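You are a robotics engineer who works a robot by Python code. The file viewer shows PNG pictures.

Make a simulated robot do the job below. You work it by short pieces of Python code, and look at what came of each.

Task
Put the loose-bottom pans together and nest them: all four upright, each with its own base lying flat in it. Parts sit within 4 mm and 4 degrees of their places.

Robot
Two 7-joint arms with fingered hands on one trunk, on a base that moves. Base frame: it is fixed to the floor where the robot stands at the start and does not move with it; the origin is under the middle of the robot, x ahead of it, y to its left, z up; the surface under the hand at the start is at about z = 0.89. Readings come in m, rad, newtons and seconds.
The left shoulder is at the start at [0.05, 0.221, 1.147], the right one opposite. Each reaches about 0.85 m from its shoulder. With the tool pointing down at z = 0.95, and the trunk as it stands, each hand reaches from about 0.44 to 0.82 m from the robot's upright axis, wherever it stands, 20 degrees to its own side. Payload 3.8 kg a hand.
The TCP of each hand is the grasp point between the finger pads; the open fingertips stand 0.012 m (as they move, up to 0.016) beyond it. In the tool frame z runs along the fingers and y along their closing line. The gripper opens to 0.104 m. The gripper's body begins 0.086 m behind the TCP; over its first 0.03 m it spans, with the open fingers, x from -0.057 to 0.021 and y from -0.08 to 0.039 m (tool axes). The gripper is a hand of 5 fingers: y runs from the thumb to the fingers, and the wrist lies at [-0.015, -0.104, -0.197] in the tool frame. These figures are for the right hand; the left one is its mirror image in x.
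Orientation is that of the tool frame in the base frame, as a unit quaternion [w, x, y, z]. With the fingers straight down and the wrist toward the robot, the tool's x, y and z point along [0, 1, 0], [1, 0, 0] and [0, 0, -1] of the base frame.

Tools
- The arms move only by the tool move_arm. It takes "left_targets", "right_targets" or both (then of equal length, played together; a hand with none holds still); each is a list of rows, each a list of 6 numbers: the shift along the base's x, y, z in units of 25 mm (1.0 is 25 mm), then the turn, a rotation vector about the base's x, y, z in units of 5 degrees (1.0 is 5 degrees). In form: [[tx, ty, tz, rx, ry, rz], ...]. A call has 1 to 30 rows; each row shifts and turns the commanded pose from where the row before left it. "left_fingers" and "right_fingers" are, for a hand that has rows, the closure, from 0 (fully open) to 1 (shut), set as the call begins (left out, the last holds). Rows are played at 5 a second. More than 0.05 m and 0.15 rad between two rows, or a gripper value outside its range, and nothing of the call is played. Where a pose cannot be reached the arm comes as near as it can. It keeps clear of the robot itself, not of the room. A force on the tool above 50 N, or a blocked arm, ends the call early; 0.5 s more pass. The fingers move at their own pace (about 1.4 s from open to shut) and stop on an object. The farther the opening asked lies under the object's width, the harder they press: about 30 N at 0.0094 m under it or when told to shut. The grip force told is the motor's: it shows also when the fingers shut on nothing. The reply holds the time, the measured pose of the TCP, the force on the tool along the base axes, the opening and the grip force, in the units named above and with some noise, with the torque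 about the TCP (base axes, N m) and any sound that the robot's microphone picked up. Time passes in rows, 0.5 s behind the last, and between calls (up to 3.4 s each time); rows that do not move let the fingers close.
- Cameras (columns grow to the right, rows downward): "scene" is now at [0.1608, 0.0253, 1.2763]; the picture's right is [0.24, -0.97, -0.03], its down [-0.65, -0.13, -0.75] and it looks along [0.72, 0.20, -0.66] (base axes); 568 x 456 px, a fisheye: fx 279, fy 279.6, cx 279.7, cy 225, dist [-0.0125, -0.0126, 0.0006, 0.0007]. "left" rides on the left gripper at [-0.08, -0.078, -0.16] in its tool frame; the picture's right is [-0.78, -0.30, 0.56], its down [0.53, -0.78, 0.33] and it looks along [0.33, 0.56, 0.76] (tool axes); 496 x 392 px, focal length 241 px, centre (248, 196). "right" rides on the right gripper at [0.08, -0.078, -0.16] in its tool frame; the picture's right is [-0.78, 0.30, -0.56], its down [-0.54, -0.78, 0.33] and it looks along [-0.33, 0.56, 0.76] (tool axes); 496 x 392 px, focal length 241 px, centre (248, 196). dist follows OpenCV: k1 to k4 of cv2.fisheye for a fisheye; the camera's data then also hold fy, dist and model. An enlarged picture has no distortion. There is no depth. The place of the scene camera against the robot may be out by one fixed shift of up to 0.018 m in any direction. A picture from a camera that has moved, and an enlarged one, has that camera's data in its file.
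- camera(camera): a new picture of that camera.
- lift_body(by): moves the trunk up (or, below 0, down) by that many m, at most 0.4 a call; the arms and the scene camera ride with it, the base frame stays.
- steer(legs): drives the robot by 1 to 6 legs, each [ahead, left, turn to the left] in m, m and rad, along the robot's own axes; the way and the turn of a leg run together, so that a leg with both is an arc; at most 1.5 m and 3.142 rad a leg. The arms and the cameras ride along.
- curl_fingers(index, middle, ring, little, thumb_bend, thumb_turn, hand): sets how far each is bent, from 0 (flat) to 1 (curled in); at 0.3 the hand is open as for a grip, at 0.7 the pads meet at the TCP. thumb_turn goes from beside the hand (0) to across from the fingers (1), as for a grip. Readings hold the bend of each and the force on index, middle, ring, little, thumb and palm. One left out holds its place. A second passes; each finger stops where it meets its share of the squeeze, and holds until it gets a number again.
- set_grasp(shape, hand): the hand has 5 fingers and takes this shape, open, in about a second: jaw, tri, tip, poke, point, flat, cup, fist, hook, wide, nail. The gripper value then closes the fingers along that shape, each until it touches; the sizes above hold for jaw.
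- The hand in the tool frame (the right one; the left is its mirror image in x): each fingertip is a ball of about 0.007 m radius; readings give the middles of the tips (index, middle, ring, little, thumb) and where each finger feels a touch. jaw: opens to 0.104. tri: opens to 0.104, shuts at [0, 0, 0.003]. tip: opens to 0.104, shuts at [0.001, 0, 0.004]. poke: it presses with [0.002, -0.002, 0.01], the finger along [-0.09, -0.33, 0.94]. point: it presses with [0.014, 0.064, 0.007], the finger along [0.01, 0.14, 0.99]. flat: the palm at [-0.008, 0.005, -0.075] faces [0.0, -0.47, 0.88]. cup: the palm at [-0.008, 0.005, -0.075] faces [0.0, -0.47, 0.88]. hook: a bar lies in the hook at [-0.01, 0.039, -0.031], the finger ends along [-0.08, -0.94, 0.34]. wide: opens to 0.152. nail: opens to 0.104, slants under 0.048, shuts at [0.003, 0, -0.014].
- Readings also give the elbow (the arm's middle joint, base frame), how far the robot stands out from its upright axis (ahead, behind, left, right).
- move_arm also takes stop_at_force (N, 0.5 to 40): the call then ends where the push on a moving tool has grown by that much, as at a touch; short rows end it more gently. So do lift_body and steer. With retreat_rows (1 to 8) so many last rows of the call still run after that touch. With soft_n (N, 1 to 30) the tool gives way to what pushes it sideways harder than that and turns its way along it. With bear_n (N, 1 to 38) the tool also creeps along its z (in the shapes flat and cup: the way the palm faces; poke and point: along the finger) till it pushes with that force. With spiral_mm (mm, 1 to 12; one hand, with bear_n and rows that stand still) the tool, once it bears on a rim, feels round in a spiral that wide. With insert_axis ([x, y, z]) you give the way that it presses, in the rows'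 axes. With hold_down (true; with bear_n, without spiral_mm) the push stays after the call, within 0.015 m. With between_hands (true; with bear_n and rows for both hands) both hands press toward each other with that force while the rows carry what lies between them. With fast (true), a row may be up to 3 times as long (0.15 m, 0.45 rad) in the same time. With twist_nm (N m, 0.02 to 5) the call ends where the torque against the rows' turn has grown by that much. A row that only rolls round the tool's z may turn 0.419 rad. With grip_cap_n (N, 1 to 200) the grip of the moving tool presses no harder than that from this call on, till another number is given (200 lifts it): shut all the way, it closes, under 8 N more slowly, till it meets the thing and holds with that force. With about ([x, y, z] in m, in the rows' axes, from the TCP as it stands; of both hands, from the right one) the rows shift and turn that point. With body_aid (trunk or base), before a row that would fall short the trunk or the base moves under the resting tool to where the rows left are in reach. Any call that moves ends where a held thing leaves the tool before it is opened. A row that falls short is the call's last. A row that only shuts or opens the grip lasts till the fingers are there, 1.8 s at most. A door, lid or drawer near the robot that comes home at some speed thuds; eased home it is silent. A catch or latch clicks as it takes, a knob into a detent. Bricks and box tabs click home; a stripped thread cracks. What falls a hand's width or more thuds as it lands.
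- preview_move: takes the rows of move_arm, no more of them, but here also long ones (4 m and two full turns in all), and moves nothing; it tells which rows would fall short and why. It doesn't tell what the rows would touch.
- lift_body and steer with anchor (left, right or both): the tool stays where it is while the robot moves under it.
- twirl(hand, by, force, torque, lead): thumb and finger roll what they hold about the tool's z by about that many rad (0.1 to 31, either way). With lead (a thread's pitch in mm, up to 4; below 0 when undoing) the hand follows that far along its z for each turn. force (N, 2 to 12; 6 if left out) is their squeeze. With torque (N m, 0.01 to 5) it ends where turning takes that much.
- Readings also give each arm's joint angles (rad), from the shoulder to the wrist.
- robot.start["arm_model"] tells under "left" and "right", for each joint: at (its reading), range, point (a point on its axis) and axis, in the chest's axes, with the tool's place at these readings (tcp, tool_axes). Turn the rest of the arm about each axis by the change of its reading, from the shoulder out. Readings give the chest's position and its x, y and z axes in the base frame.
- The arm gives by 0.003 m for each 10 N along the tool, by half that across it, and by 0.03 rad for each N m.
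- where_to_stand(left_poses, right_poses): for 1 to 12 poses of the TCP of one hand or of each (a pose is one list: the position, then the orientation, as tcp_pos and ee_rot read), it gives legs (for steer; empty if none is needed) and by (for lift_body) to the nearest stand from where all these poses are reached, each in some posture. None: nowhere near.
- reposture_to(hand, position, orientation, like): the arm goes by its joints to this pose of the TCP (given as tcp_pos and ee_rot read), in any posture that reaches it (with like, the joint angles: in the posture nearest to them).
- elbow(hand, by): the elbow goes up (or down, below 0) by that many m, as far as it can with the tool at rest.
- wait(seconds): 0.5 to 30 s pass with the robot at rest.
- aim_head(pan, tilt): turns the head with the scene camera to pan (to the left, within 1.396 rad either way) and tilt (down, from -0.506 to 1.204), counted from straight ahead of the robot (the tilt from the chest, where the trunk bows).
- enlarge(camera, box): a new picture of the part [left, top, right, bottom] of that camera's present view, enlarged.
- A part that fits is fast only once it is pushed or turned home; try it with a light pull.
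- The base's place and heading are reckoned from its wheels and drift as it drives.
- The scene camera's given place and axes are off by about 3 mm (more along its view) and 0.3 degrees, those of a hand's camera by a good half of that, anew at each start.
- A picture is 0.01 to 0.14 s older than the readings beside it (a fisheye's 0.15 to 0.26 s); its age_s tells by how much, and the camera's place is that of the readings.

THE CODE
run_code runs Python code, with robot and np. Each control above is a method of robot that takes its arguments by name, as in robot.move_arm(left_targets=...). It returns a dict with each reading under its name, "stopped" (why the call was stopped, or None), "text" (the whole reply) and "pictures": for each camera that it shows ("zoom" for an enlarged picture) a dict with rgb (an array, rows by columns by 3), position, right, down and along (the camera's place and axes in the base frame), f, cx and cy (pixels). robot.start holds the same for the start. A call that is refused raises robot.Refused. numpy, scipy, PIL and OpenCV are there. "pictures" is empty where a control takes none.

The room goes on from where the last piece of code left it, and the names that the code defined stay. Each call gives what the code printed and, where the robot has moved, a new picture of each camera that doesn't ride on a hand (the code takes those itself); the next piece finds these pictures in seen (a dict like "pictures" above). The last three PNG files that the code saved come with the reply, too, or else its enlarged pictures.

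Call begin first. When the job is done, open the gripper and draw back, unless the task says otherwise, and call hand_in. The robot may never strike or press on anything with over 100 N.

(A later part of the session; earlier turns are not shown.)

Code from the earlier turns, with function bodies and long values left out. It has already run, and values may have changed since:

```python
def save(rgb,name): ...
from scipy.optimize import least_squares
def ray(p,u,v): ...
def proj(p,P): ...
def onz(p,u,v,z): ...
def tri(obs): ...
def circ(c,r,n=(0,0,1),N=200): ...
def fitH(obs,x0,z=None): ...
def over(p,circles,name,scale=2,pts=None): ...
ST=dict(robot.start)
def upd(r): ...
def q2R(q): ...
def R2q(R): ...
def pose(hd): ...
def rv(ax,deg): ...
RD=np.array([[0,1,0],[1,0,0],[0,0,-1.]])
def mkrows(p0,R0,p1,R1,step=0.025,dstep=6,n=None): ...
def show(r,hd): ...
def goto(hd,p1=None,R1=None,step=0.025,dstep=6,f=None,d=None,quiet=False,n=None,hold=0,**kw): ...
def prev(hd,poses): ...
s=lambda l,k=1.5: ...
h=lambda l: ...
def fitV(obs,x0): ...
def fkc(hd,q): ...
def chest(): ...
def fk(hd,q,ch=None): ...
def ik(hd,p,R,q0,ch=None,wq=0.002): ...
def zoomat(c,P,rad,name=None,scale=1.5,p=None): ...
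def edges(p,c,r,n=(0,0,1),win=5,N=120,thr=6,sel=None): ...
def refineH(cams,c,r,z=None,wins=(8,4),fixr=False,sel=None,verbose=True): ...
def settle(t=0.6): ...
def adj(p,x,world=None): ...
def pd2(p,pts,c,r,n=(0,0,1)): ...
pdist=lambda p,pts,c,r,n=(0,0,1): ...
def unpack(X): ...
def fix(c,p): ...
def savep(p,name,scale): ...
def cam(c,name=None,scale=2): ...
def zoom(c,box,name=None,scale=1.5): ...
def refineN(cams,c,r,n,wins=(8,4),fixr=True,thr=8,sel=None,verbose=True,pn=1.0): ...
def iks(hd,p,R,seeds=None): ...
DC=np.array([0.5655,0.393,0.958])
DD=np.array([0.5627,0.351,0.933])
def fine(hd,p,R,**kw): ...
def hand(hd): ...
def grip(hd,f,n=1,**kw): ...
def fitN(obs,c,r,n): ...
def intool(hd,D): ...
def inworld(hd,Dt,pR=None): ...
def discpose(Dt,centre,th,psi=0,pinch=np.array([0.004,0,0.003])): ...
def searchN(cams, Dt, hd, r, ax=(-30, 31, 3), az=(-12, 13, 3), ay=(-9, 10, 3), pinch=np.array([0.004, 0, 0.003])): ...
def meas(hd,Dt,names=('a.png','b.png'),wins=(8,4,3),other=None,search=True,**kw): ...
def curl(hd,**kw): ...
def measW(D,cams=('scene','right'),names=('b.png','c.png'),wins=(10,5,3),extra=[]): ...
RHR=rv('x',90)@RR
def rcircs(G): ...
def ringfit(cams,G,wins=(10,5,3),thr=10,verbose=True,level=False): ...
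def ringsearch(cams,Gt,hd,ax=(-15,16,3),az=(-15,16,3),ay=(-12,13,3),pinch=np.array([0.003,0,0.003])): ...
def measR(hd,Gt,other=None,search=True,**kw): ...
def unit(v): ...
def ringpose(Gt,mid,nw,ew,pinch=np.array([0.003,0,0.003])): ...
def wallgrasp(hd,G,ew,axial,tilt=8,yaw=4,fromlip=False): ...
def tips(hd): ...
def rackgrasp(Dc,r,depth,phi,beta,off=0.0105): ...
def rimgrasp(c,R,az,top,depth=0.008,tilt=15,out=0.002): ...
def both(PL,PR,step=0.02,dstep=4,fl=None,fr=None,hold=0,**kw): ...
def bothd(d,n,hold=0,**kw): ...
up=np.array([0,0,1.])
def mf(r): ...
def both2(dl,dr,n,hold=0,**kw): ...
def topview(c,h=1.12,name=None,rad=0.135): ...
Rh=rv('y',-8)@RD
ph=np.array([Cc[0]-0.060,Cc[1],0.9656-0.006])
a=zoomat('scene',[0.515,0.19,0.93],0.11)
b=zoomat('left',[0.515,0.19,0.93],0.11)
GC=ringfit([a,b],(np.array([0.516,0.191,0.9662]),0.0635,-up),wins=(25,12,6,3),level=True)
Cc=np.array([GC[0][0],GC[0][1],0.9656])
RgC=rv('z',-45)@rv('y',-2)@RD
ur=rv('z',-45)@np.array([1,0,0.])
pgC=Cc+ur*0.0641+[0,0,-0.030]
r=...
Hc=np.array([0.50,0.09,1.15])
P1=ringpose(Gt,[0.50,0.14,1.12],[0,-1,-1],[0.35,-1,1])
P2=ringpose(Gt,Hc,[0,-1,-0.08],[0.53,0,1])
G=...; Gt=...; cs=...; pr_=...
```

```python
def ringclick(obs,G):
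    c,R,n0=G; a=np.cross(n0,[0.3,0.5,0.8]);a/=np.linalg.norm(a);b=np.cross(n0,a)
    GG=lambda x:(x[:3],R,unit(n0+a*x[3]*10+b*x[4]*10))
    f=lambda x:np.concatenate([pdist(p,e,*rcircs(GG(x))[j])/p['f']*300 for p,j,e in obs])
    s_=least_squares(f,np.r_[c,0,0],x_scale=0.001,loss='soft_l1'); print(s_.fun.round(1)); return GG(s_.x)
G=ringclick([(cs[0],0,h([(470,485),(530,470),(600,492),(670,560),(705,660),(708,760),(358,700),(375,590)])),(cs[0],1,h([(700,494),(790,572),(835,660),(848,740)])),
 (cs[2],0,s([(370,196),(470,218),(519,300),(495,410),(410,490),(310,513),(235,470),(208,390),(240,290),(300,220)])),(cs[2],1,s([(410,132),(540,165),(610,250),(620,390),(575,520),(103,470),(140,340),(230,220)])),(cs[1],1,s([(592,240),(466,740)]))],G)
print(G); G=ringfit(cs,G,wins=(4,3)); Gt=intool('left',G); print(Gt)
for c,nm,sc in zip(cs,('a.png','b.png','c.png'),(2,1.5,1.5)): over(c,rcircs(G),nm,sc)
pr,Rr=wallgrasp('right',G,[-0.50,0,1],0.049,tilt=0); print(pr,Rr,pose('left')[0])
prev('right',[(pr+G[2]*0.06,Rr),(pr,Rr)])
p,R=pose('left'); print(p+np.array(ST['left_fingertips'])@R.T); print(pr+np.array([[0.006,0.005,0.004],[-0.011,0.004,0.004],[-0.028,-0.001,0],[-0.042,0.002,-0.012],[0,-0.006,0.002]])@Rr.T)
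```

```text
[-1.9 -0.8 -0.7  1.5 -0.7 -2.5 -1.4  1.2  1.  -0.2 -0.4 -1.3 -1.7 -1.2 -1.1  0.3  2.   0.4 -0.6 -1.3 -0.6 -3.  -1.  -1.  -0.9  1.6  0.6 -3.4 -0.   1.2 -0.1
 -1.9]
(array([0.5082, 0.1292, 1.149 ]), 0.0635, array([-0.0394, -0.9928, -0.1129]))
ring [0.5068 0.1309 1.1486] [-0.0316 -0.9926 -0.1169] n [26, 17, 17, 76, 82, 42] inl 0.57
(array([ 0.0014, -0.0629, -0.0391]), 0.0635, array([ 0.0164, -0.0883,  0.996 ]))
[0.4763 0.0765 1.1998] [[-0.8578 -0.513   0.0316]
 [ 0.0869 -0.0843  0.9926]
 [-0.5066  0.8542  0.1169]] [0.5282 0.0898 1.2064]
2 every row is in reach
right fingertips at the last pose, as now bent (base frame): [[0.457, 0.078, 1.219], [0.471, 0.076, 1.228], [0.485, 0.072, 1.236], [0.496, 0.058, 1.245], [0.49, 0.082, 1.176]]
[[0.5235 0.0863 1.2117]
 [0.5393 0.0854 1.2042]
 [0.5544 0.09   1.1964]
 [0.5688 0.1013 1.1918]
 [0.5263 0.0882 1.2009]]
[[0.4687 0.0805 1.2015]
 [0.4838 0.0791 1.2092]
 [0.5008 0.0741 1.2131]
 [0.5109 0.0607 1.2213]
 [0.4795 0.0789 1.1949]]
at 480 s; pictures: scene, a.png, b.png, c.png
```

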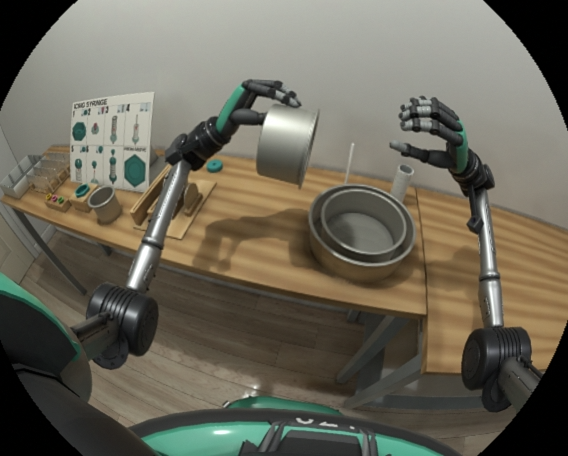

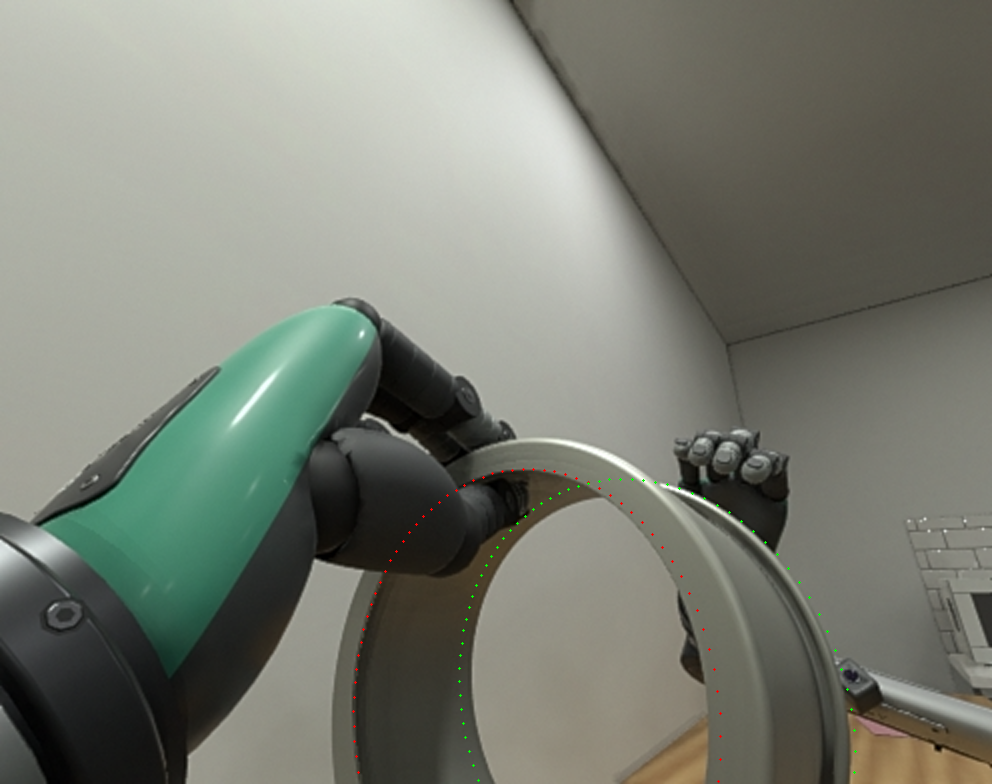

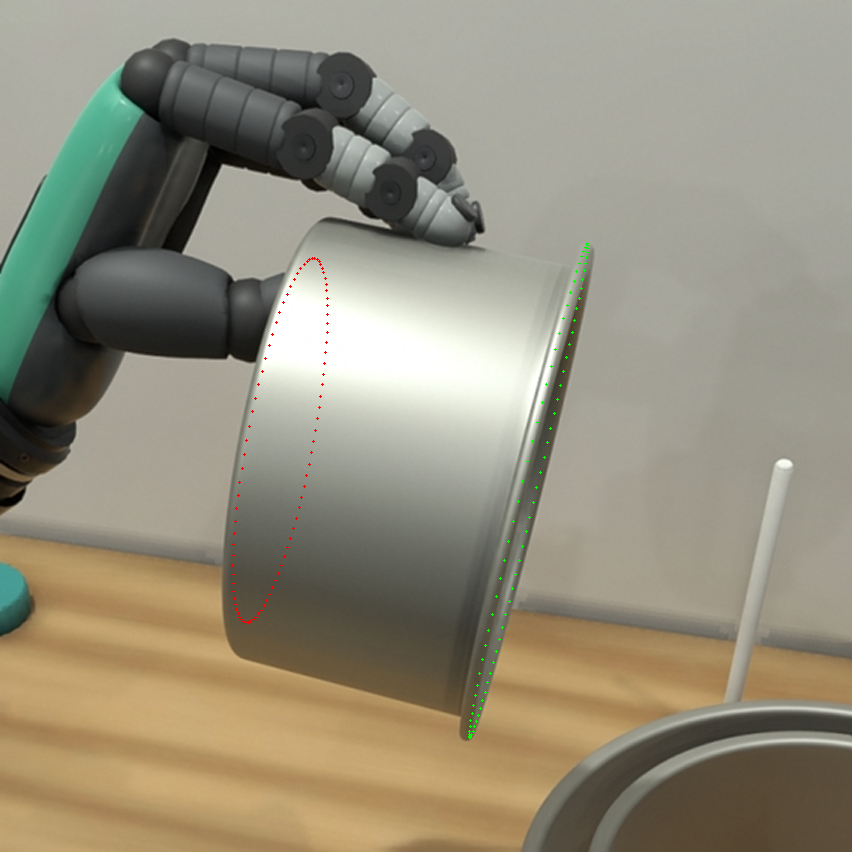

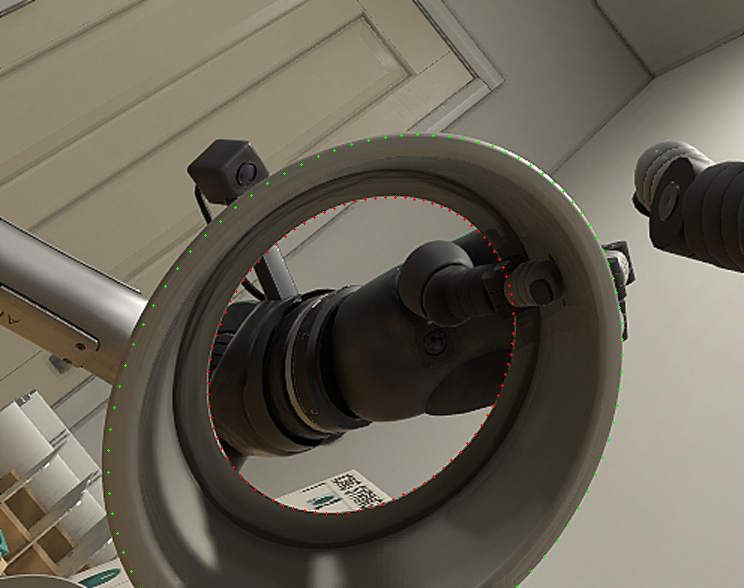

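```python
r=fine('right',pr+G[2]*0.055,Rr)
r=fine('right',pr,Rr,step=0.008,stop_at_force=4); print(ST['right_joint angles'])
if not r['stopped']:
    grip('right',0.85); r=grip('right',1.0,4); hand('left')
    zoomat('scene',G[0]+G[2]*0.038+[0,0,0.04],0.13,'b.png'); cam('right','c.png')
```

```text
right t 482.9 pos [0.4756 0.0229 1.194 ] z [0.032 0.993 0.116] y [-0.515 -0.083  0.853] F [-0.6, 0.2, -1.3] T [-0.01, -0.05, 0.01] w 0.0417 g 0.0 stop None
    ['left_touch: [[-0.0059, -0.0011, 0.0031], [0.009, -0.0008, 0.004], [0.0269, -0.0049, -0.0016], -, [-0.0005, -0.0018, 0.0037]]', "right joints allow a turn about the tool's z of: [5.061, -1.222]"]
right t 487.4 pos [0.4757 0.0765 1.1993] z [0.028 0.992 0.123] y [-0.505 -0.092  0.858] F [-0.5, -0.1, -0.2] T [0.03, 0.01, -0.02] w 0.0417 g 0.1 stop None
    ['left_touch: [[-0.0059, -0.0018, 0.0041], [0.011, -0.0019, 0.0031], [0.0246, -0.006, -0.0012], -, [0.0001, -0.0017, 0.003]]', "right joints allow a turn about the tool's z of: [5.061, -1.222]"]
[0.696, -0.014, -0.332, 1.121, 2.426, -1.501, -2.073]
right t 489.3 pos [0.4757 0.0765 1.1993] z [0.028 0.992 0.123] y [-0.505 -0.092  0.858] F [-0.6, -0.9, -0.4] T [-0.01, 0.01, -0.01] w 0.0161 g 0.0 stop None
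    ['left_mean force: [-0.13, -0.24, -1.43]', 'left_touch: [[-0.006, -0.0011, 0.004], [0.0111, -0.0022, 0.0033], [0.0256, -0.0058, -0.0014], -, [0.0001, -0.0018, 0.0033]]', 'right_mean force: [-0.01, 0.01, -0.04]', "right joints allow a turn about the tool's z of: [5.061, -1.222]"]
 bend [0.67, 0.65, 0.64, 0.64, 0.65, 1.0] ff [0.0, 0.0, 0.1, 0.0, 0.0, 0.0] tips [[0.006, 0.0138, 0.0034], [-0.011, 0.0134, 0.003], [-0.0268, 0.0151, 0.0006], [-0.0429, 0.0167, -0.0116], [-0.0001, -0.0101, 0.0011]]
right t 490.8 pos [0.4761 0.0769 1.1994] z [0.029 0.992 0.125] y [-0.506 -0.093  0.857] F [2.6, 2.2, -0.2] T [0.0, 0.0, 0.02] w 0.0002 g 29.8 stop None
    ['left_mean force: [-0.63, -0.5, -1.35]', 'left_touch: [[-0.0062, -0.0012, 0.004], [0.0111, -0.0019, 0.0038], [0.025, -0.0057, -0.0009], -, [-0.0002, -0.0018, 0.0028]]', 'right_mean force: [0.64, 0.5, 0.12]', 'right_touch: [[0.0059, 0.0025, 0.004], [-0.0081, 0.0018, 0.0025], -, -, [-0.0001, 0.0004, 0.0024]]', "right joints allow a turn about the tool's z of: [5.061, -1.222]"]
 bend [0.7, 0.7, 0.71, 0.72, 0.72, 1.0] ff [15.1, 10.7, 0.2, 0.0, 25.6, 0.0] tips [[0.0062, 0.0067, 0.0037], [-0.0087, 0.0062, 0.0033], [-0.0274, 0.0022, -0.0003], [-0.0414, 0.003, -0.011], [-0.0002, -0.0036, 0.002]]
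 bend [0.71, 0.71, 0.72, 0.72, 0.71, 1.0] ff [16.9, 6.3, 1.4, 0.0, 26.6, 0.0] tips [[-0.0063, 0.0033, 0.0034], [0.0111, 0.0032, 0.0036], [0.027, -0.0006, -0.0005], [0.0431, 0.0011, -0.0116], [0.0008, -0.007, 0.0038]]
at 491 s; pictures: scene, b.png, c.png
```

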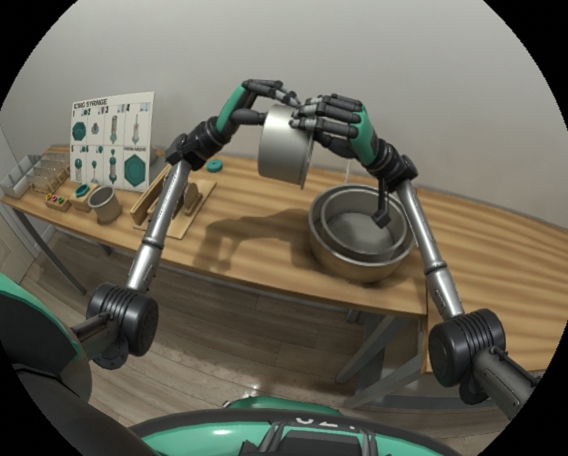

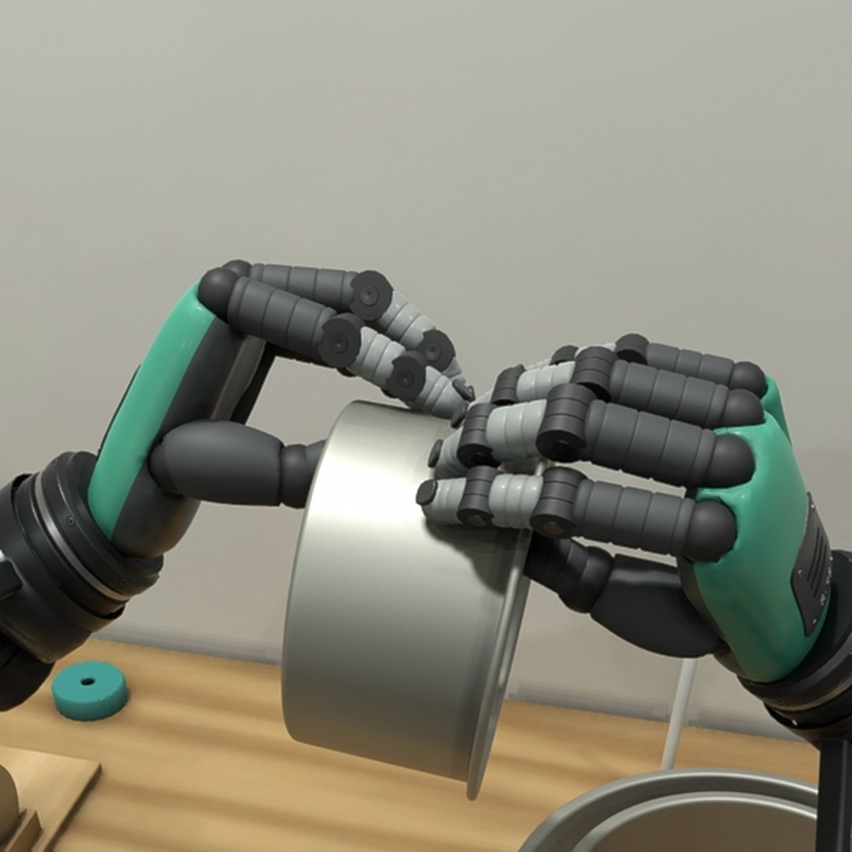

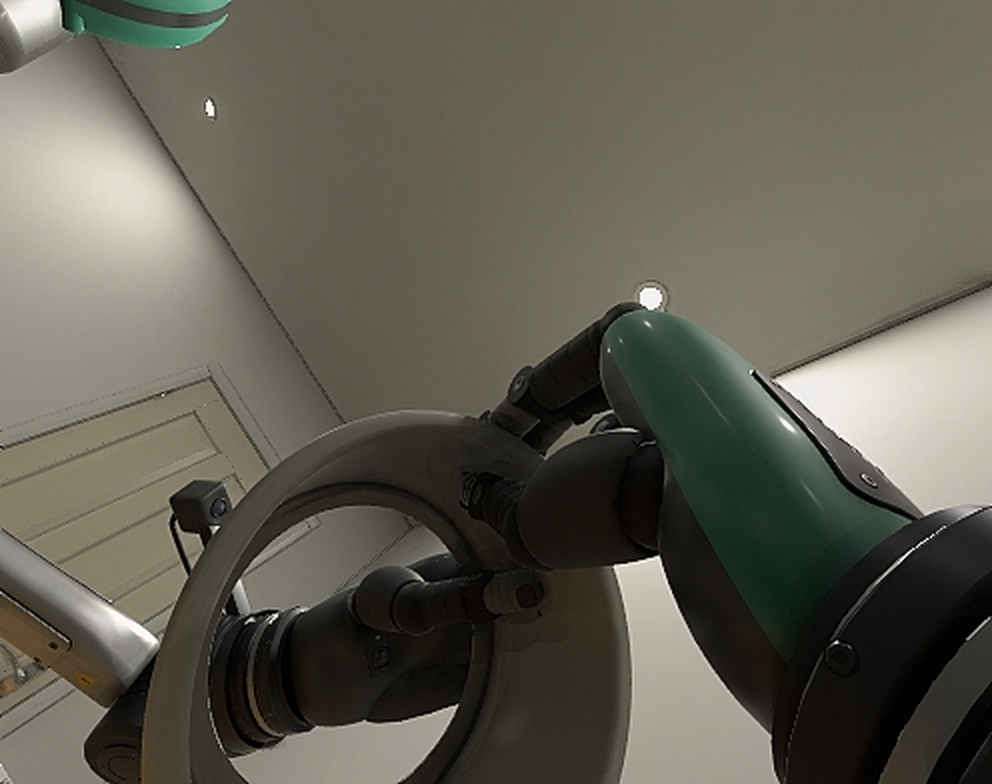

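```python
Gr=intool('right',G)
grip('left',0.5,3); hand('right')
p,R=pose('left')
r=goto('left',p-R[:,2]*0.075,R,step=0.01,stop_at_force=3.5)
if not r['stopped']:
    goto('left',[0.50,0.24,1.30],rv('x',45)@R)
    goto('left',[0.48,0.45,1.28],rv('z',-30)@RD)
    e30=[np.cos(np.radians(30)),np.sin(np.radians(30)),0]
    P1=ringpose(Gr,[0.50,0.12,1.13],[-0.15,-1,1],[0.2,1,1]); P2=ringpose(Gr,[0.505,0.17,1.04],[0,0,1],e30)
    pr_=prev('right',[P1,P2,(P2[0]-[0,0,0.115],P2[1])])
    if 'every row' in pr_['text']:
        goto('right',*P1,step=0.015,dstep=3); goto('right',*P2,step=0.015,dstep=3); hand('right'); print(ST['right_joint angles'])
        Gr,G,cs=measR('right',Gr,ax=(-21,7,3),az=(-6,13,3),ay=(-6,7,3))
```

```text
left t 493.2 pos [0.5282 0.0899 1.2066] z [-0.015 -1.    -0.027] y [ 0.368 -0.031  0.929] F [-1.4, -0.1, 0.3] T [0.0, 0.03, -0.02] w 0.0516 g 0.1 stop None
    ['left_mean force: [-0.4, -0.26, -0.33]', 'right_mean force: [0.23, 0.21, -0.01]', 'right_touch: [[0.0073, 0.0031, 0.0043], [-0.0089, 0.0012, 0.0028], -, -, [0.0005, 0.0008, 0.002]]', "left joints allow a turn about the tool's z of: [1.047, -3.84]"]
 bend [0.5, 0.5, 0.5, 0.5, 0.5, 1.0] ff [0.1, 0.0, 0.1, 0.0, 0.1, 0.0] tips [[-0.0067, 0.034, 0.004], [0.0112, 0.0324, 0.0047], [0.0272, 0.0339, 0.0011], [0.0438, 0.036, -0.0116], [-0.0001, -0.0339, 0.0029]]
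 bend [0.7, 0.71, 0.71, 0.72, 0.73, 1.0] ff [16.0, 7.0, 0.1, 0.0, 24.6, 0.1] tips [[0.0062, 0.0067, 0.0037], [-0.01, 0.0052, 0.0026], [-0.0274, 0.0022, -0.0003], [-0.0414, 0.003, -0.011], [0.001, -0.0032, 0.0021]]
left t 496.8 pos [0.529  0.1648 1.208 ] z [-0.013 -1.    -0.028] y [ 0.368 -0.03   0.929] F [-0.5, 0.2, 0.0] T [0.02, 0.02, 0.01] w 0.0516 g 0.0 stop None
    ['right_touch: [[0.0056, 0.0034, 0.0034], [-0.0086, 0.0007, 0.0027], -, -, [0.0001, 0.001, 0.0014]]', "left joints allow a turn about the tool's z of: [0.873, -3.491]"]
left t 499.5 pos [0.5001 0.241  1.2988] z [-0.017 -0.689 -0.725] y [ 0.366 -0.679  0.637] F [-0.1, -0.3, 0.0] T [0.02, -0.01, -0.02] w 0.0514 g 0.1 stop None
    ['right_touch: [[0.0058, 0.003, 0.0028], [-0.0079, 0.001, 0.0034], -, -, [-0.0001, 0.0012, 0.0026]]', "left joints allow a turn about the tool's z of: [0.698, -3.316]"]
left t 502.0 pos [0.4817 0.4496 1.2813] z [ 0.  0. -1.] y [ 0.867 -0.498  0.   ] F [0.3, 0.3, -0.6] T [0.03, 0.0, -0.01] w 0.0514 g 0.1 stop None
    ['right_touch: [[0.0066, 0.0039, 0.0024], [-0.0084, 0.0011, 0.0027], -, -, [0.0003, 0.0011, 0.0025]]', "left joints allow a turn about the tool's z of: [0.698, -2.618]"]
8 every row is in reach
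right fingertips at the last pose, as now bent (base frame): [[0.565, 0.206, 0.932], [0.571, 0.192, 0.932], [0.577, 0.175, 0.936], [0.586, 0.163, 0.948], [0.558, 0.196, 0.934]]
right t 506.7 pos [0.5115 0.155  1.185 ] z [ 0.105  0.71  -0.696] y [0.125 0.685 0.718] F [0.6, -0.2, -0.1] T [0.07, -0.01, 0.05] w 0.0001 g 30.0 stop None
    ['right_touch: [[0.0059, 0.0006, 0.0031], [-0.0107, 0.0, 0.0024], [-0.025, -0.0043, 0.0002], -, [-0.0004, 0.0003, 0.0017]]', "right joints allow a turn about the tool's z of: [0.175, -1.571]"]
right t 511.8 pos [0.5615 0.2005 1.0497] z [ 0.006  0.003 -1.   ] y [0.859 0.512 0.007] F [-0.3, 0.4, -0.3] T [0.07, -0.04, 0.06] w 0.0001 g 30.1 stop None
    ['right_touch: [[0.0062, 0.0005, 0.0039], [-0.0081, -0.0001, 0.0046], [-0.0244, -0.0067, -0.0001], -, [-0.0004, -0.0008, 0.0022]]', "right joints allow a turn about the tool's z of: [0.524, -0.698]"]
 bend [0.71, 0.71, 0.72, 0.72, 0.72, 1.0] ff [15.8, 7.0, 1.8, 0.0, 23.9, 0.0] tips [[0.0071, 0.0051, 0.0033], [-0.0101, 0.0049, 0.0029], [-0.0268, -0.0012, -0.0008], [-0.0414, 0.003, -0.011], [0.0002, -0.0052, 0.0025]]
[1.468, -0.161, -1.433, 0.946, 0.993, -1.073, 0.644]
[(1109, -9, 0, 6), (1103, -9, 0, 3), (1101, -9, 3, 0)]
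ring [0.5125 0.1767 0.9895] [-0.1165 -0.1377  0.9836] n [73, 17, 41, 76] inl 0.57
tool [ 0.0051 -0.0552  0.0595] [-0.0591 -0.1635 -0.9848]
at 512 s; pictures: scene, a.png, b.png
```

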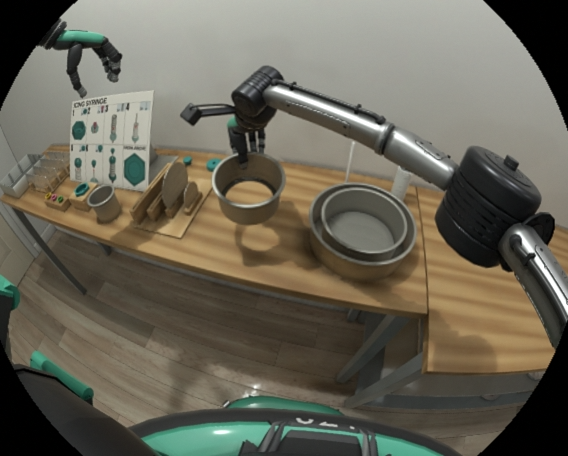

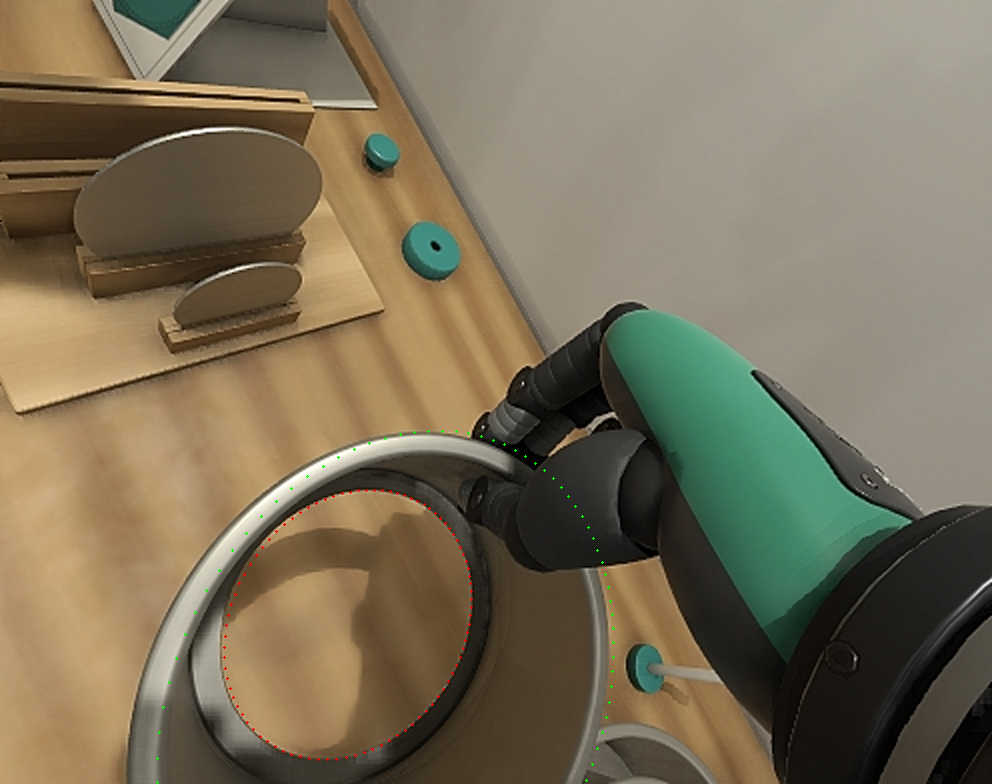

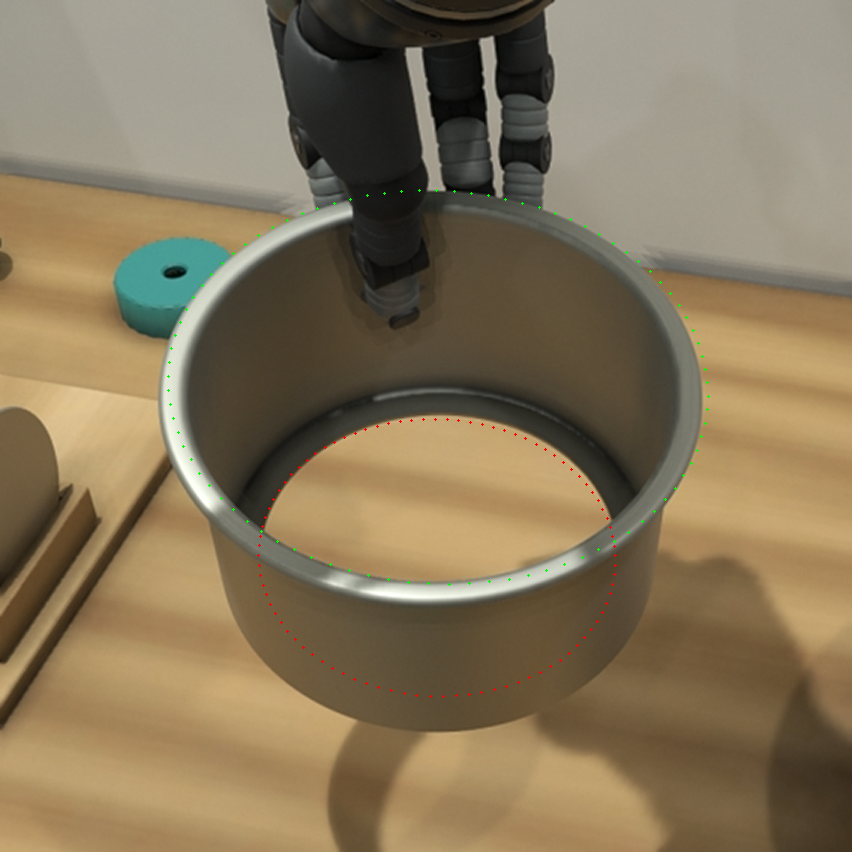

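```python
p,R=pose('right')
r=goto('right',[p[0],p[1],0.968],R,step=0.01)
r=goto('right',[p[0],p[1],0.943],R,step=0.003,stop_at_force=5,hold=3)
def touchdown(hd,maxn=6,dz=0.0015,thr=1.0):
    r=upd(robot.move_arm(**{hd+'_targets':[[0]*6]*5})); f0=r[hd+'_mean force'][2]
    for i in range(maxn):
        r=upd(robot.move_arm(**{hd+'_targets':[[0,0,-dz/0.025,0,0,0]]+[[0]*6]*5})); f=r[hd+'_mean force']; print(pose(hd)[0],f)
        if f[2]>max(f0,0)+thr: return True
    return False
touchdown('right')
grip('right',0.70,3)
r=goto('right',d=[-0.003,-0.002,0.07],step=0.008,stop_at_force=4)
goto('right',[0.50,0.10,1.12],rv('z',45)@RD)
goto('right',[0.47,-0.06,1.13],rv('z',42)@RD); settle(1.0)
cs=[zoomat('scene',[0.505,0.17,0.93],0.11),zoomat('right',[0.505,0.17,0.93],0.11)]
GC=ringfit(cs,(np.array([0.506,0.17,0.8895]),0.0635,up),level=True,wins=(14,8,4,3))
over(cs[0],rcircs(GC),'a.png',1.5);over(cs[1],rcircs(GC),'b.png',1.5)
```

```text
right t 514.8 pos [0.5623 0.1995 0.969 ] z [ 0.006  0.003 -1.   ] y [0.859 0.512 0.007] F [0.2, 0.0, -0.2] T [0.04, -0.05, 0.01] w 0.0001 g 30.1 stop None
    ['right_touch: [[0.0061, 0.0011, 0.0047], [-0.0091, -0.0005, 0.0043], [-0.0243, -0.0063, -0.0014], -, [-0.0005, -0.0012, 0.0017]]', "right joints allow a turn about the tool's z of: [0.524, -0.698]"]
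right t 517.6 pos [0.5617 0.1994 0.9428] z [ 0.005  0.002 -1.   ] y [0.859 0.512 0.005] F [-0.2, -0.4, -0.1] T [-0.03, -0.02, -0.01] w 0.0001 g 30.1 stop None
    ['left_mean force: [-0.36, 0.04, 0.59]', 'right_mean force: [0.27, 0.21, -0.26]', 'right_touch: [[0.0062, 0.0009, 0.0029], [-0.0103, -0.0011, 0.0027], [-0.024, -0.0062, -0.001], -, [-0.0002, -0.0006, 0.0023]]', "right joints allow a turn about the tool's z of: [0.524, -0.524]"]
[0.5617 0.2005 0.9423] [0.59, 0.14, 0.14]
[0.5626 0.2004 0.9392] [0.19, 0.2, 0.09]
[0.5623 0.1992 0.9407] [0.22, -0.22, 1.66]
right t 524.4 pos [0.5618 0.1999 0.9381] z [ 0.006  0.003 -1.   ] y [0.859 0.512 0.007] F [0.0, 0.3, 0.8] T [-0.01, 0.03, -0.01] w 0.0325 g 0.1 stop None
    ['left_mean force: [0.05, 0.11, 0.06]', 'right_mean force: [0.22, 0.04, 0.5]', "right joints allow a turn about the tool's z of: [0.524, -0.524]"]
 bend [0.58, 0.58, 0.58, 0.58, 0.58, 1.0] ff [0.1, 0.0, 0.0, 0.0, 0.1, 0.1] tips [[0.0061, 0.0226, 0.004], [-0.0106, 0.0234, 0.0037], [-0.0267, 0.0236, 0.0001], [-0.0431, 0.0251, -0.0119], [0.0008, -0.0241, 0.0028]]
right t 527.8 pos [0.5601 0.1988 1.0083] z [ 0.005  0.004 -1.   ] y [0.859 0.512 0.006] F [0.1, 0.6, 0.4] T [0.0, 0.0, -0.01] w 0.0326 g 0.2 stop None
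    ["right joints allow a turn about the tool's z of: [0.524, -0.698]"]
right t 529.7 pos [0.4998 0.1003 1.1185] z [ 0.  0. -1.] y [0.712 0.702 0.   ] F [-0.5, 0.6, -0.6] T [-0.03, -0.03, -0.02] w 0.0326 g 0.1 stop None
    ["right joints allow a turn about the tool's z of: [1.92, -1.571]"]
right t 531.5 pos [ 0.4681 -0.0631  1.129 ] z [ 0.007  0.001 -1.   ] y [0.741 0.672 0.006] F [-0.2, 0.0, 0.0] T [-0.01, -0.01, -0.02] w 0.0326 g 0.0 stop None
    ["right joints allow a turn about the tool's z of: [2.967, -2.967]"]
ring [0.503  0.1716 0.8909] [0.     0.0003 1.    ] n [35, 90, 47, 90] inl 0.91
at 533 s; pictures: scene, a.png, b.png
```

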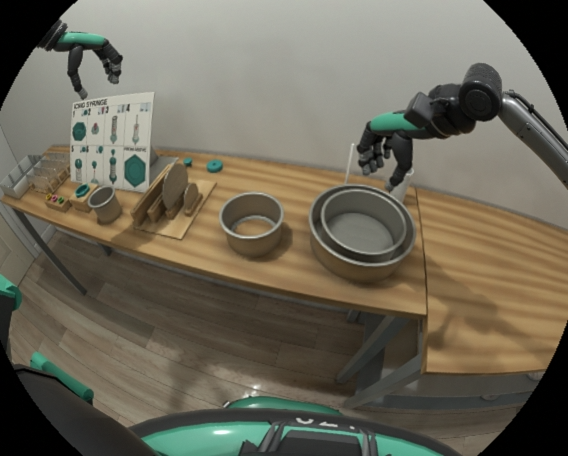

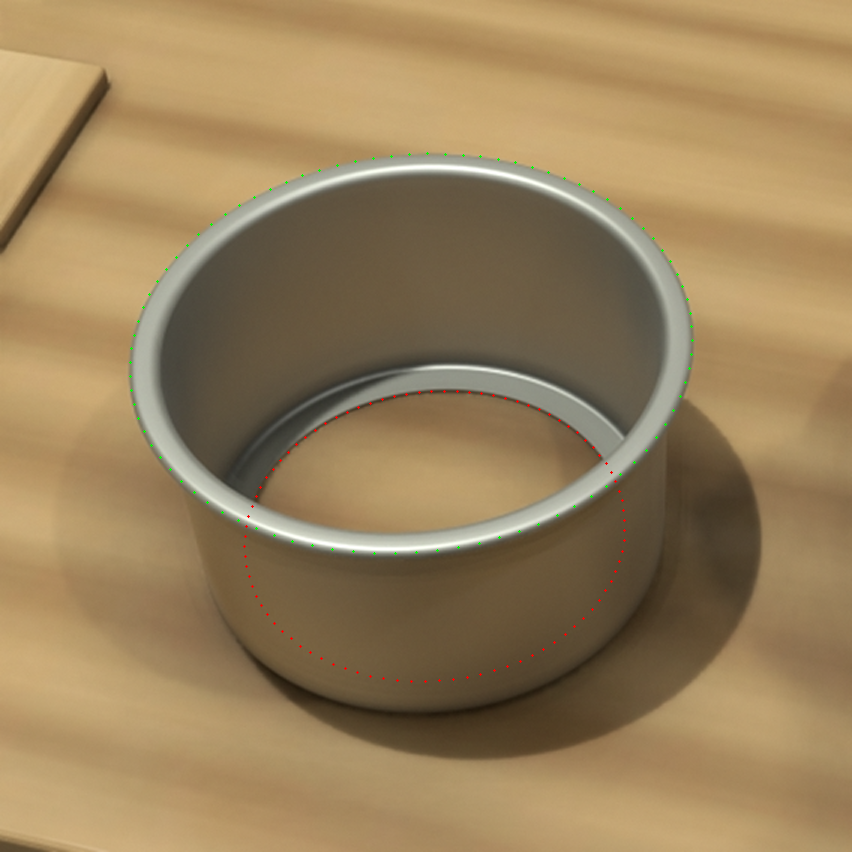

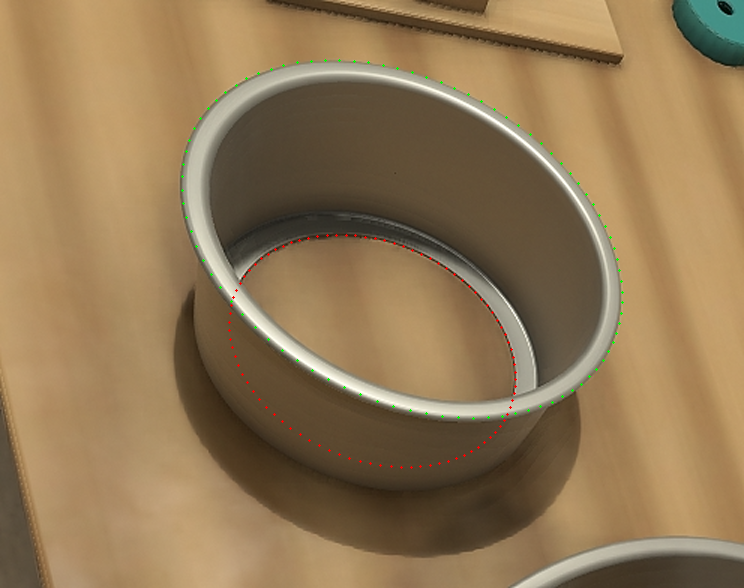

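```python
Cc=np.array([GC[0][0],GC[0][1],0.8895])
pg,Rg,nn_,ee_,ct=rackgrasp(DC,0.061,0.021,25,24,off=0.0105)
pre=pg-ee_*0.05+nn_*0.006
pr_=prev('left',[(pre+[0,0,0.06],Rg),(pg,Rg)])
goto('right',[0.47,-0.09,1.17],rv('z',45)@RD,quiet=True)
curl('left',index=0.62,middle=0.61,ring=0.95,little=0.95,thumb_bend=0.6)
goto('left',pre+[0,0,0.07],Rg)
fine('left',pre,Rg); print(ST['left_joint angles']); hand('left')
La=cam('left'); Sa=zoomat('scene',DC+[0,0,0.03],0.11)
Dm=refineN([La,Sa],DC,0.061,nn_,wins=(6,4),pn=300)
over(La,[Dm,(DD,0.0357,nn_)],'a.png'); over(Sa,[Dm,(DD,0.0357,nn_)],'b.png',1.5)
```

```text
7 every row is in reach
left fingertips at the last pose, as now bent (base frame): [[0.547, 0.416, 1.002], [0.531, 0.417, 0.995], [0.515, 0.418, 0.991], [0.495, 0.416, 0.996], [0.548, 0.355, 0.976]]
left t 535.5 pos [0.4827 0.4507 1.2807] z [ 0.001 -0.002 -1.   ] y [ 0.867 -0.498  0.002] F [0.5, -0.2, 0.4] T [0.03, -0.02, 0.01] w 0.0238 g 0.1 stop None
    ['left_mean force: [-0.17, 0.1, 0.06]', 'right_mean force: [-0.05, -0.17, -0.09]']
 bend [0.62, 0.61, 0.9, 0.86, 0.6, 1.0] ff [0.0, 0.0, 0.0, 0.1, 0.1, 0.1] tips [[-0.0063, 0.0181, 0.0039], [0.011, 0.0196, 0.0039], [0.0224, -0.0217, -0.0428], [0.034, -0.0183, -0.039], [-0.0023, -0.0214, 0.003]]
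left t 540.4 pos [0.5232 0.3895 1.1046] z [ 0.413  0.385 -0.826] y [-0.115  0.921  0.372] F [-0.4, -0.4, -0.9] T [0.01, 0.01, 0.02] w 0.0238 g 0.1 stop None
    ["left joints allow a turn about the tool's z of: [5.411, -0.524]"]
left t 542.6 pos [0.5264 0.391  1.0339] z [ 0.409  0.385 -0.827] y [-0.115  0.921  0.372] F [0.4, 0.0, 0.5] T [0.02, -0.02, 0.01] w 0.0238 g 0.1 stop None
    ["left joints allow a turn about the tool's z of: [5.585, -0.524]"]
[1.52, 0.932, -1.799, 1.77, 0.52, -1.923, 2.588]
 bend [0.62, 0.61, 0.95, 0.95, 0.6, 1.0] ff [0.0, 0.1, 0.0, 0.0, 0.1, 0.0] tips [[-0.0059, 0.0179, 0.0047], [0.011, 0.0196, 0.0039], [0.0244, -0.0136, -0.0542], [0.035, -0.0141, -0.0582], [-0.0023, -0.0214, 0.003]]
[0.5643 0.3921 0.9604 0.061 ] [0.0621 0.9978 0.0231] n [62, 70] inl 0.61
at 543 s; pictures: scene, a.png, b.png
```

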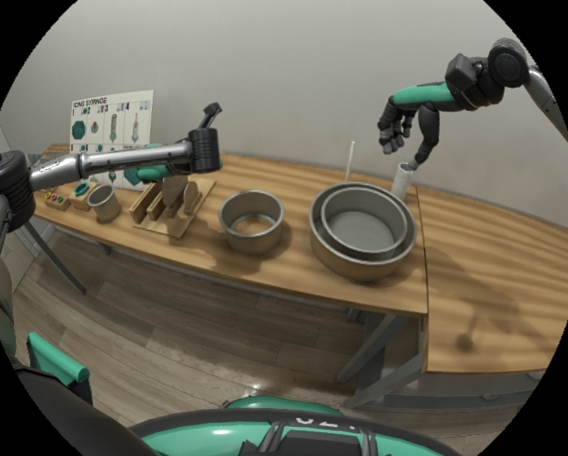

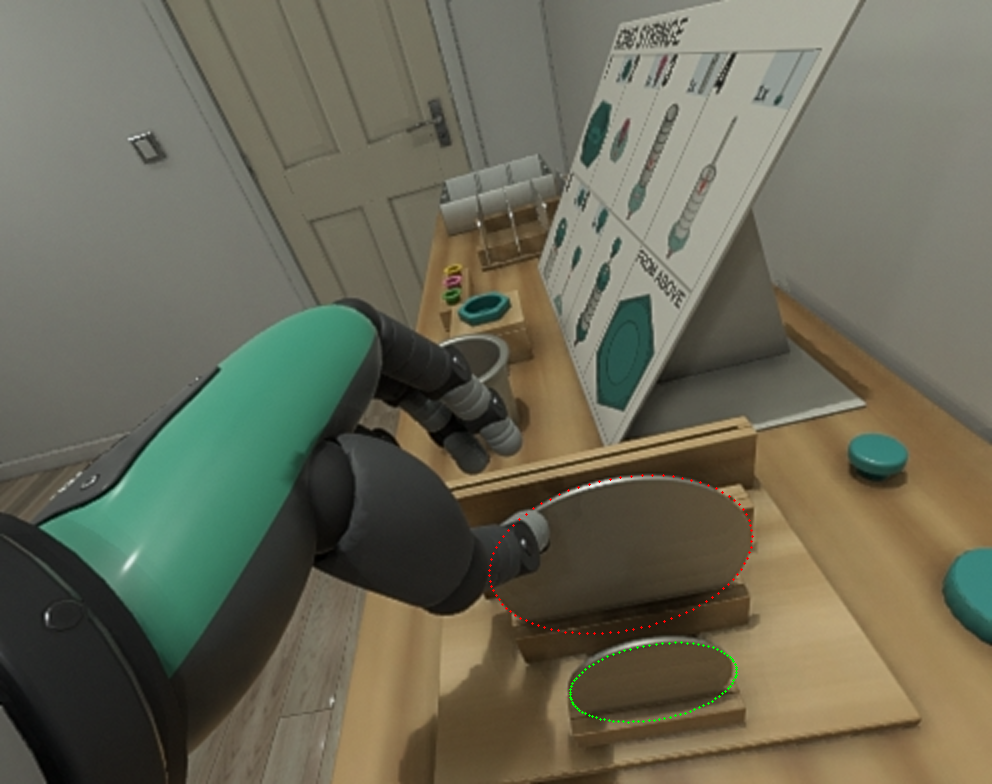

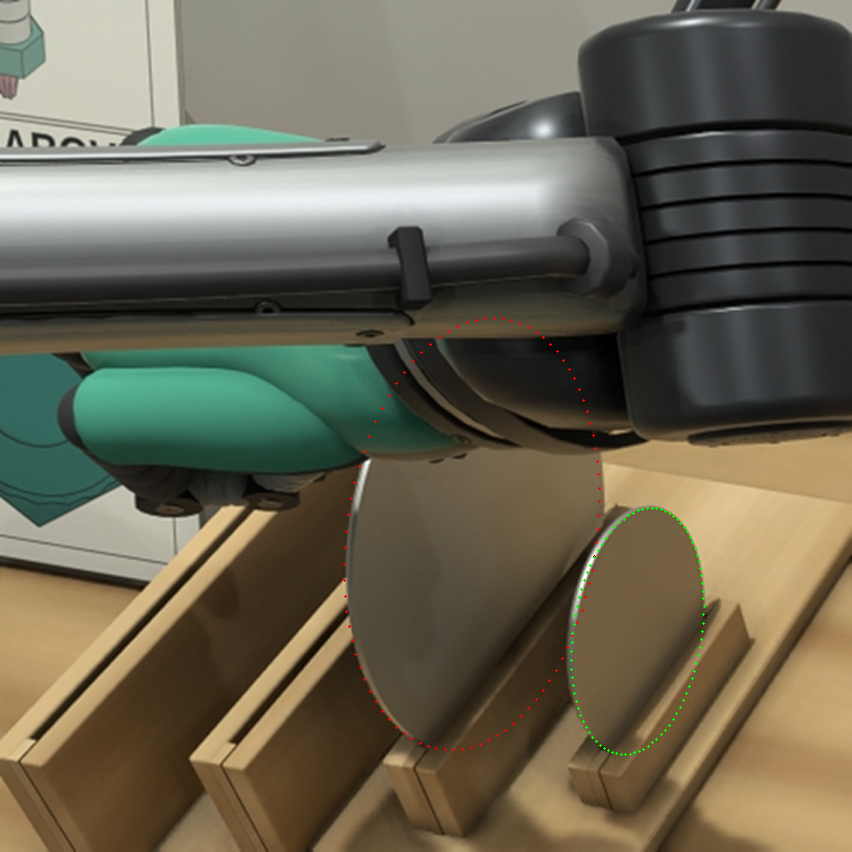

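```python
pg,Rg,nn_,ee_,ct=rackgrasp((Dm[0]+DC)/2,0.061,0.021,25,23,off=0.0135)
curl('left',index=0.57,middle=0.58)
r=goto('left',pg+nn_*0.005,Rg,step=0.008,stop_at_force=4)
if not r['stopped']:
    fine('left',pg,Rg,step=0.003)
    curl('left',middle=0.61,index=0.60,thumb_bend=0.73)
    curl('left',index=0.655,thumb_bend=0.805); r=settle(1.0); show(r,'left'); hand('left')
La=cam('left'); over(La,[Dm],'a.png')
```

```text
left t 544.0 pos [0.5264 0.3911 1.0339] z [ 0.409  0.385 -0.827] y [-0.115  0.921  0.372] F [0.0, -0.2, -0.1] T [-0.02, -0.02, -0.02] w 0.0319 g 0.0 stop None
    ['left_mean force: [0.17, 0.29, -0.1]', 'right_mean force: [0.03, -0.08, 0.12]']
 bend [0.56, 0.58, 0.95, 0.95, 0.6, 1.0] ff [0.0, 0.0, 0.1, 0.0, 0.1, 0.0] tips [[-0.0054, 0.0257, 0.0042], [0.0113, 0.0233, 0.0033], [0.0244, -0.0136, -0.0542], [0.035, -0.0141, -0.0582], [-0.0023, -0.0214, 0.003]]
left t 546.3 pos [0.5441 0.3851 0.9911] z [ 0.409  0.373 -0.833] y [-0.115  0.926  0.358] F [-0.3, -0.8, 0.5] T [0.02, 0.02, -0.01] w 0.0319 g 0.2 stop None
    ["left joints allow a turn about the tool's z of: [2.269, -0.698]"]
left t 548.2 pos [0.5449 0.3795 0.9901] z [ 0.414  0.361 -0.836] y [-0.108  0.931  0.348] F [0.5, 0.0, -0.1] T [-0.01, 0.02, 0.01] w 0.0319 g 0.0 stop None
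    ["left joints allow a turn about the tool's z of: [2.269, -0.698]"]
left t 550.0 pos [0.5448 0.3799 0.9902] z [ 0.414  0.361 -0.836] y [-0.108  0.931  0.348] F [0.4, 0.5, 0.3] T [-0.03, 0.0, -0.04] w 0.0076 g 0.4 stop None
    ['left_mean force: [-0.24, 0.34, 0.1]', 'left_touch: [-, [0.0116, 0.0134, 0.0018], -, -, -]', 'right_mean force: [-0.15, -0.15, 0.17]']
 bend [0.6, 0.61, 0.95, 0.95, 0.74, 1.0] ff [0.0, 0.7, 0.0, 0.0, 0.0, 0.0] tips [[-0.006, 0.0205, 0.0046], [0.0104, 0.0191, 0.0039], [0.0244, -0.0136, -0.0542], [0.035, -0.0141, -0.0582], [-0.0038, -0.0018, 0.0014]]
left t 551.8 pos [0.5454 0.3806 0.9895] z [ 0.412  0.366 -0.834] y [-0.107  0.929  0.354] F [1.7, -0.5, -0.4] T [-0.02, -0.05, -0.04] w 0.0001 g 12.4 stop None
    ['left_mean force: [0.3, -0.26, -0.02]', 'left_touch: [[-0.0083, 0.0227, -0.0198], [0.0123, 0.0145, 0.0036], -, -, [-0.0044, 0.0142, -0.0037]]', 'right_mean force: [0.03, 0.04, 0.11]']
 bend [0.6, 0.6, 0.95, 0.95, 0.77, 1.0] ff [10.0, 1.8, 0.0, 0.1, 12.2, 0.1] tips [[-0.0058, 0.0186, 0.0056], [0.0133, 0.0186, 0.0043], [0.0244, -0.0136, -0.0542], [0.035, -0.0141, -0.0582], [-0.0042, 0.0094, -0.0047]]
left t 552.8 pos [0.5454 0.3806 0.9896] z [ 0.412  0.366 -0.834] y [-0.107  0.929  0.354] F [0.9, -1.2, -0.5] T [-0.08, -0.04, -0.07] w 0.0001 g 11.8 stop None
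    ['left_mean force: [0.47, -0.82, 0.23]', 'left_touch: [[-0.0079, 0.0234, -0.0188], [0.0137, 0.0143, 0.0034], -, -, [-0.0042, 0.0139, -0.0029]]', 'right_mean force: [-0.05, 0.19, 0.18]']
 bend [0.6, 0.6, 0.95, 0.95, 0.77, 1.0] ff [10.0, 1.8, 0.1, 0.1, 12.3, 0.0] tips [[-0.0058, 0.0186, 0.0056], [0.0133, 0.0186, 0.0043], [0.0244, -0.0136, -0.0542], [0.035, -0.0141, -0.0582], [-0.0042, 0.0094, -0.0047]]
at 553 s; pictures: scene, a.png
```

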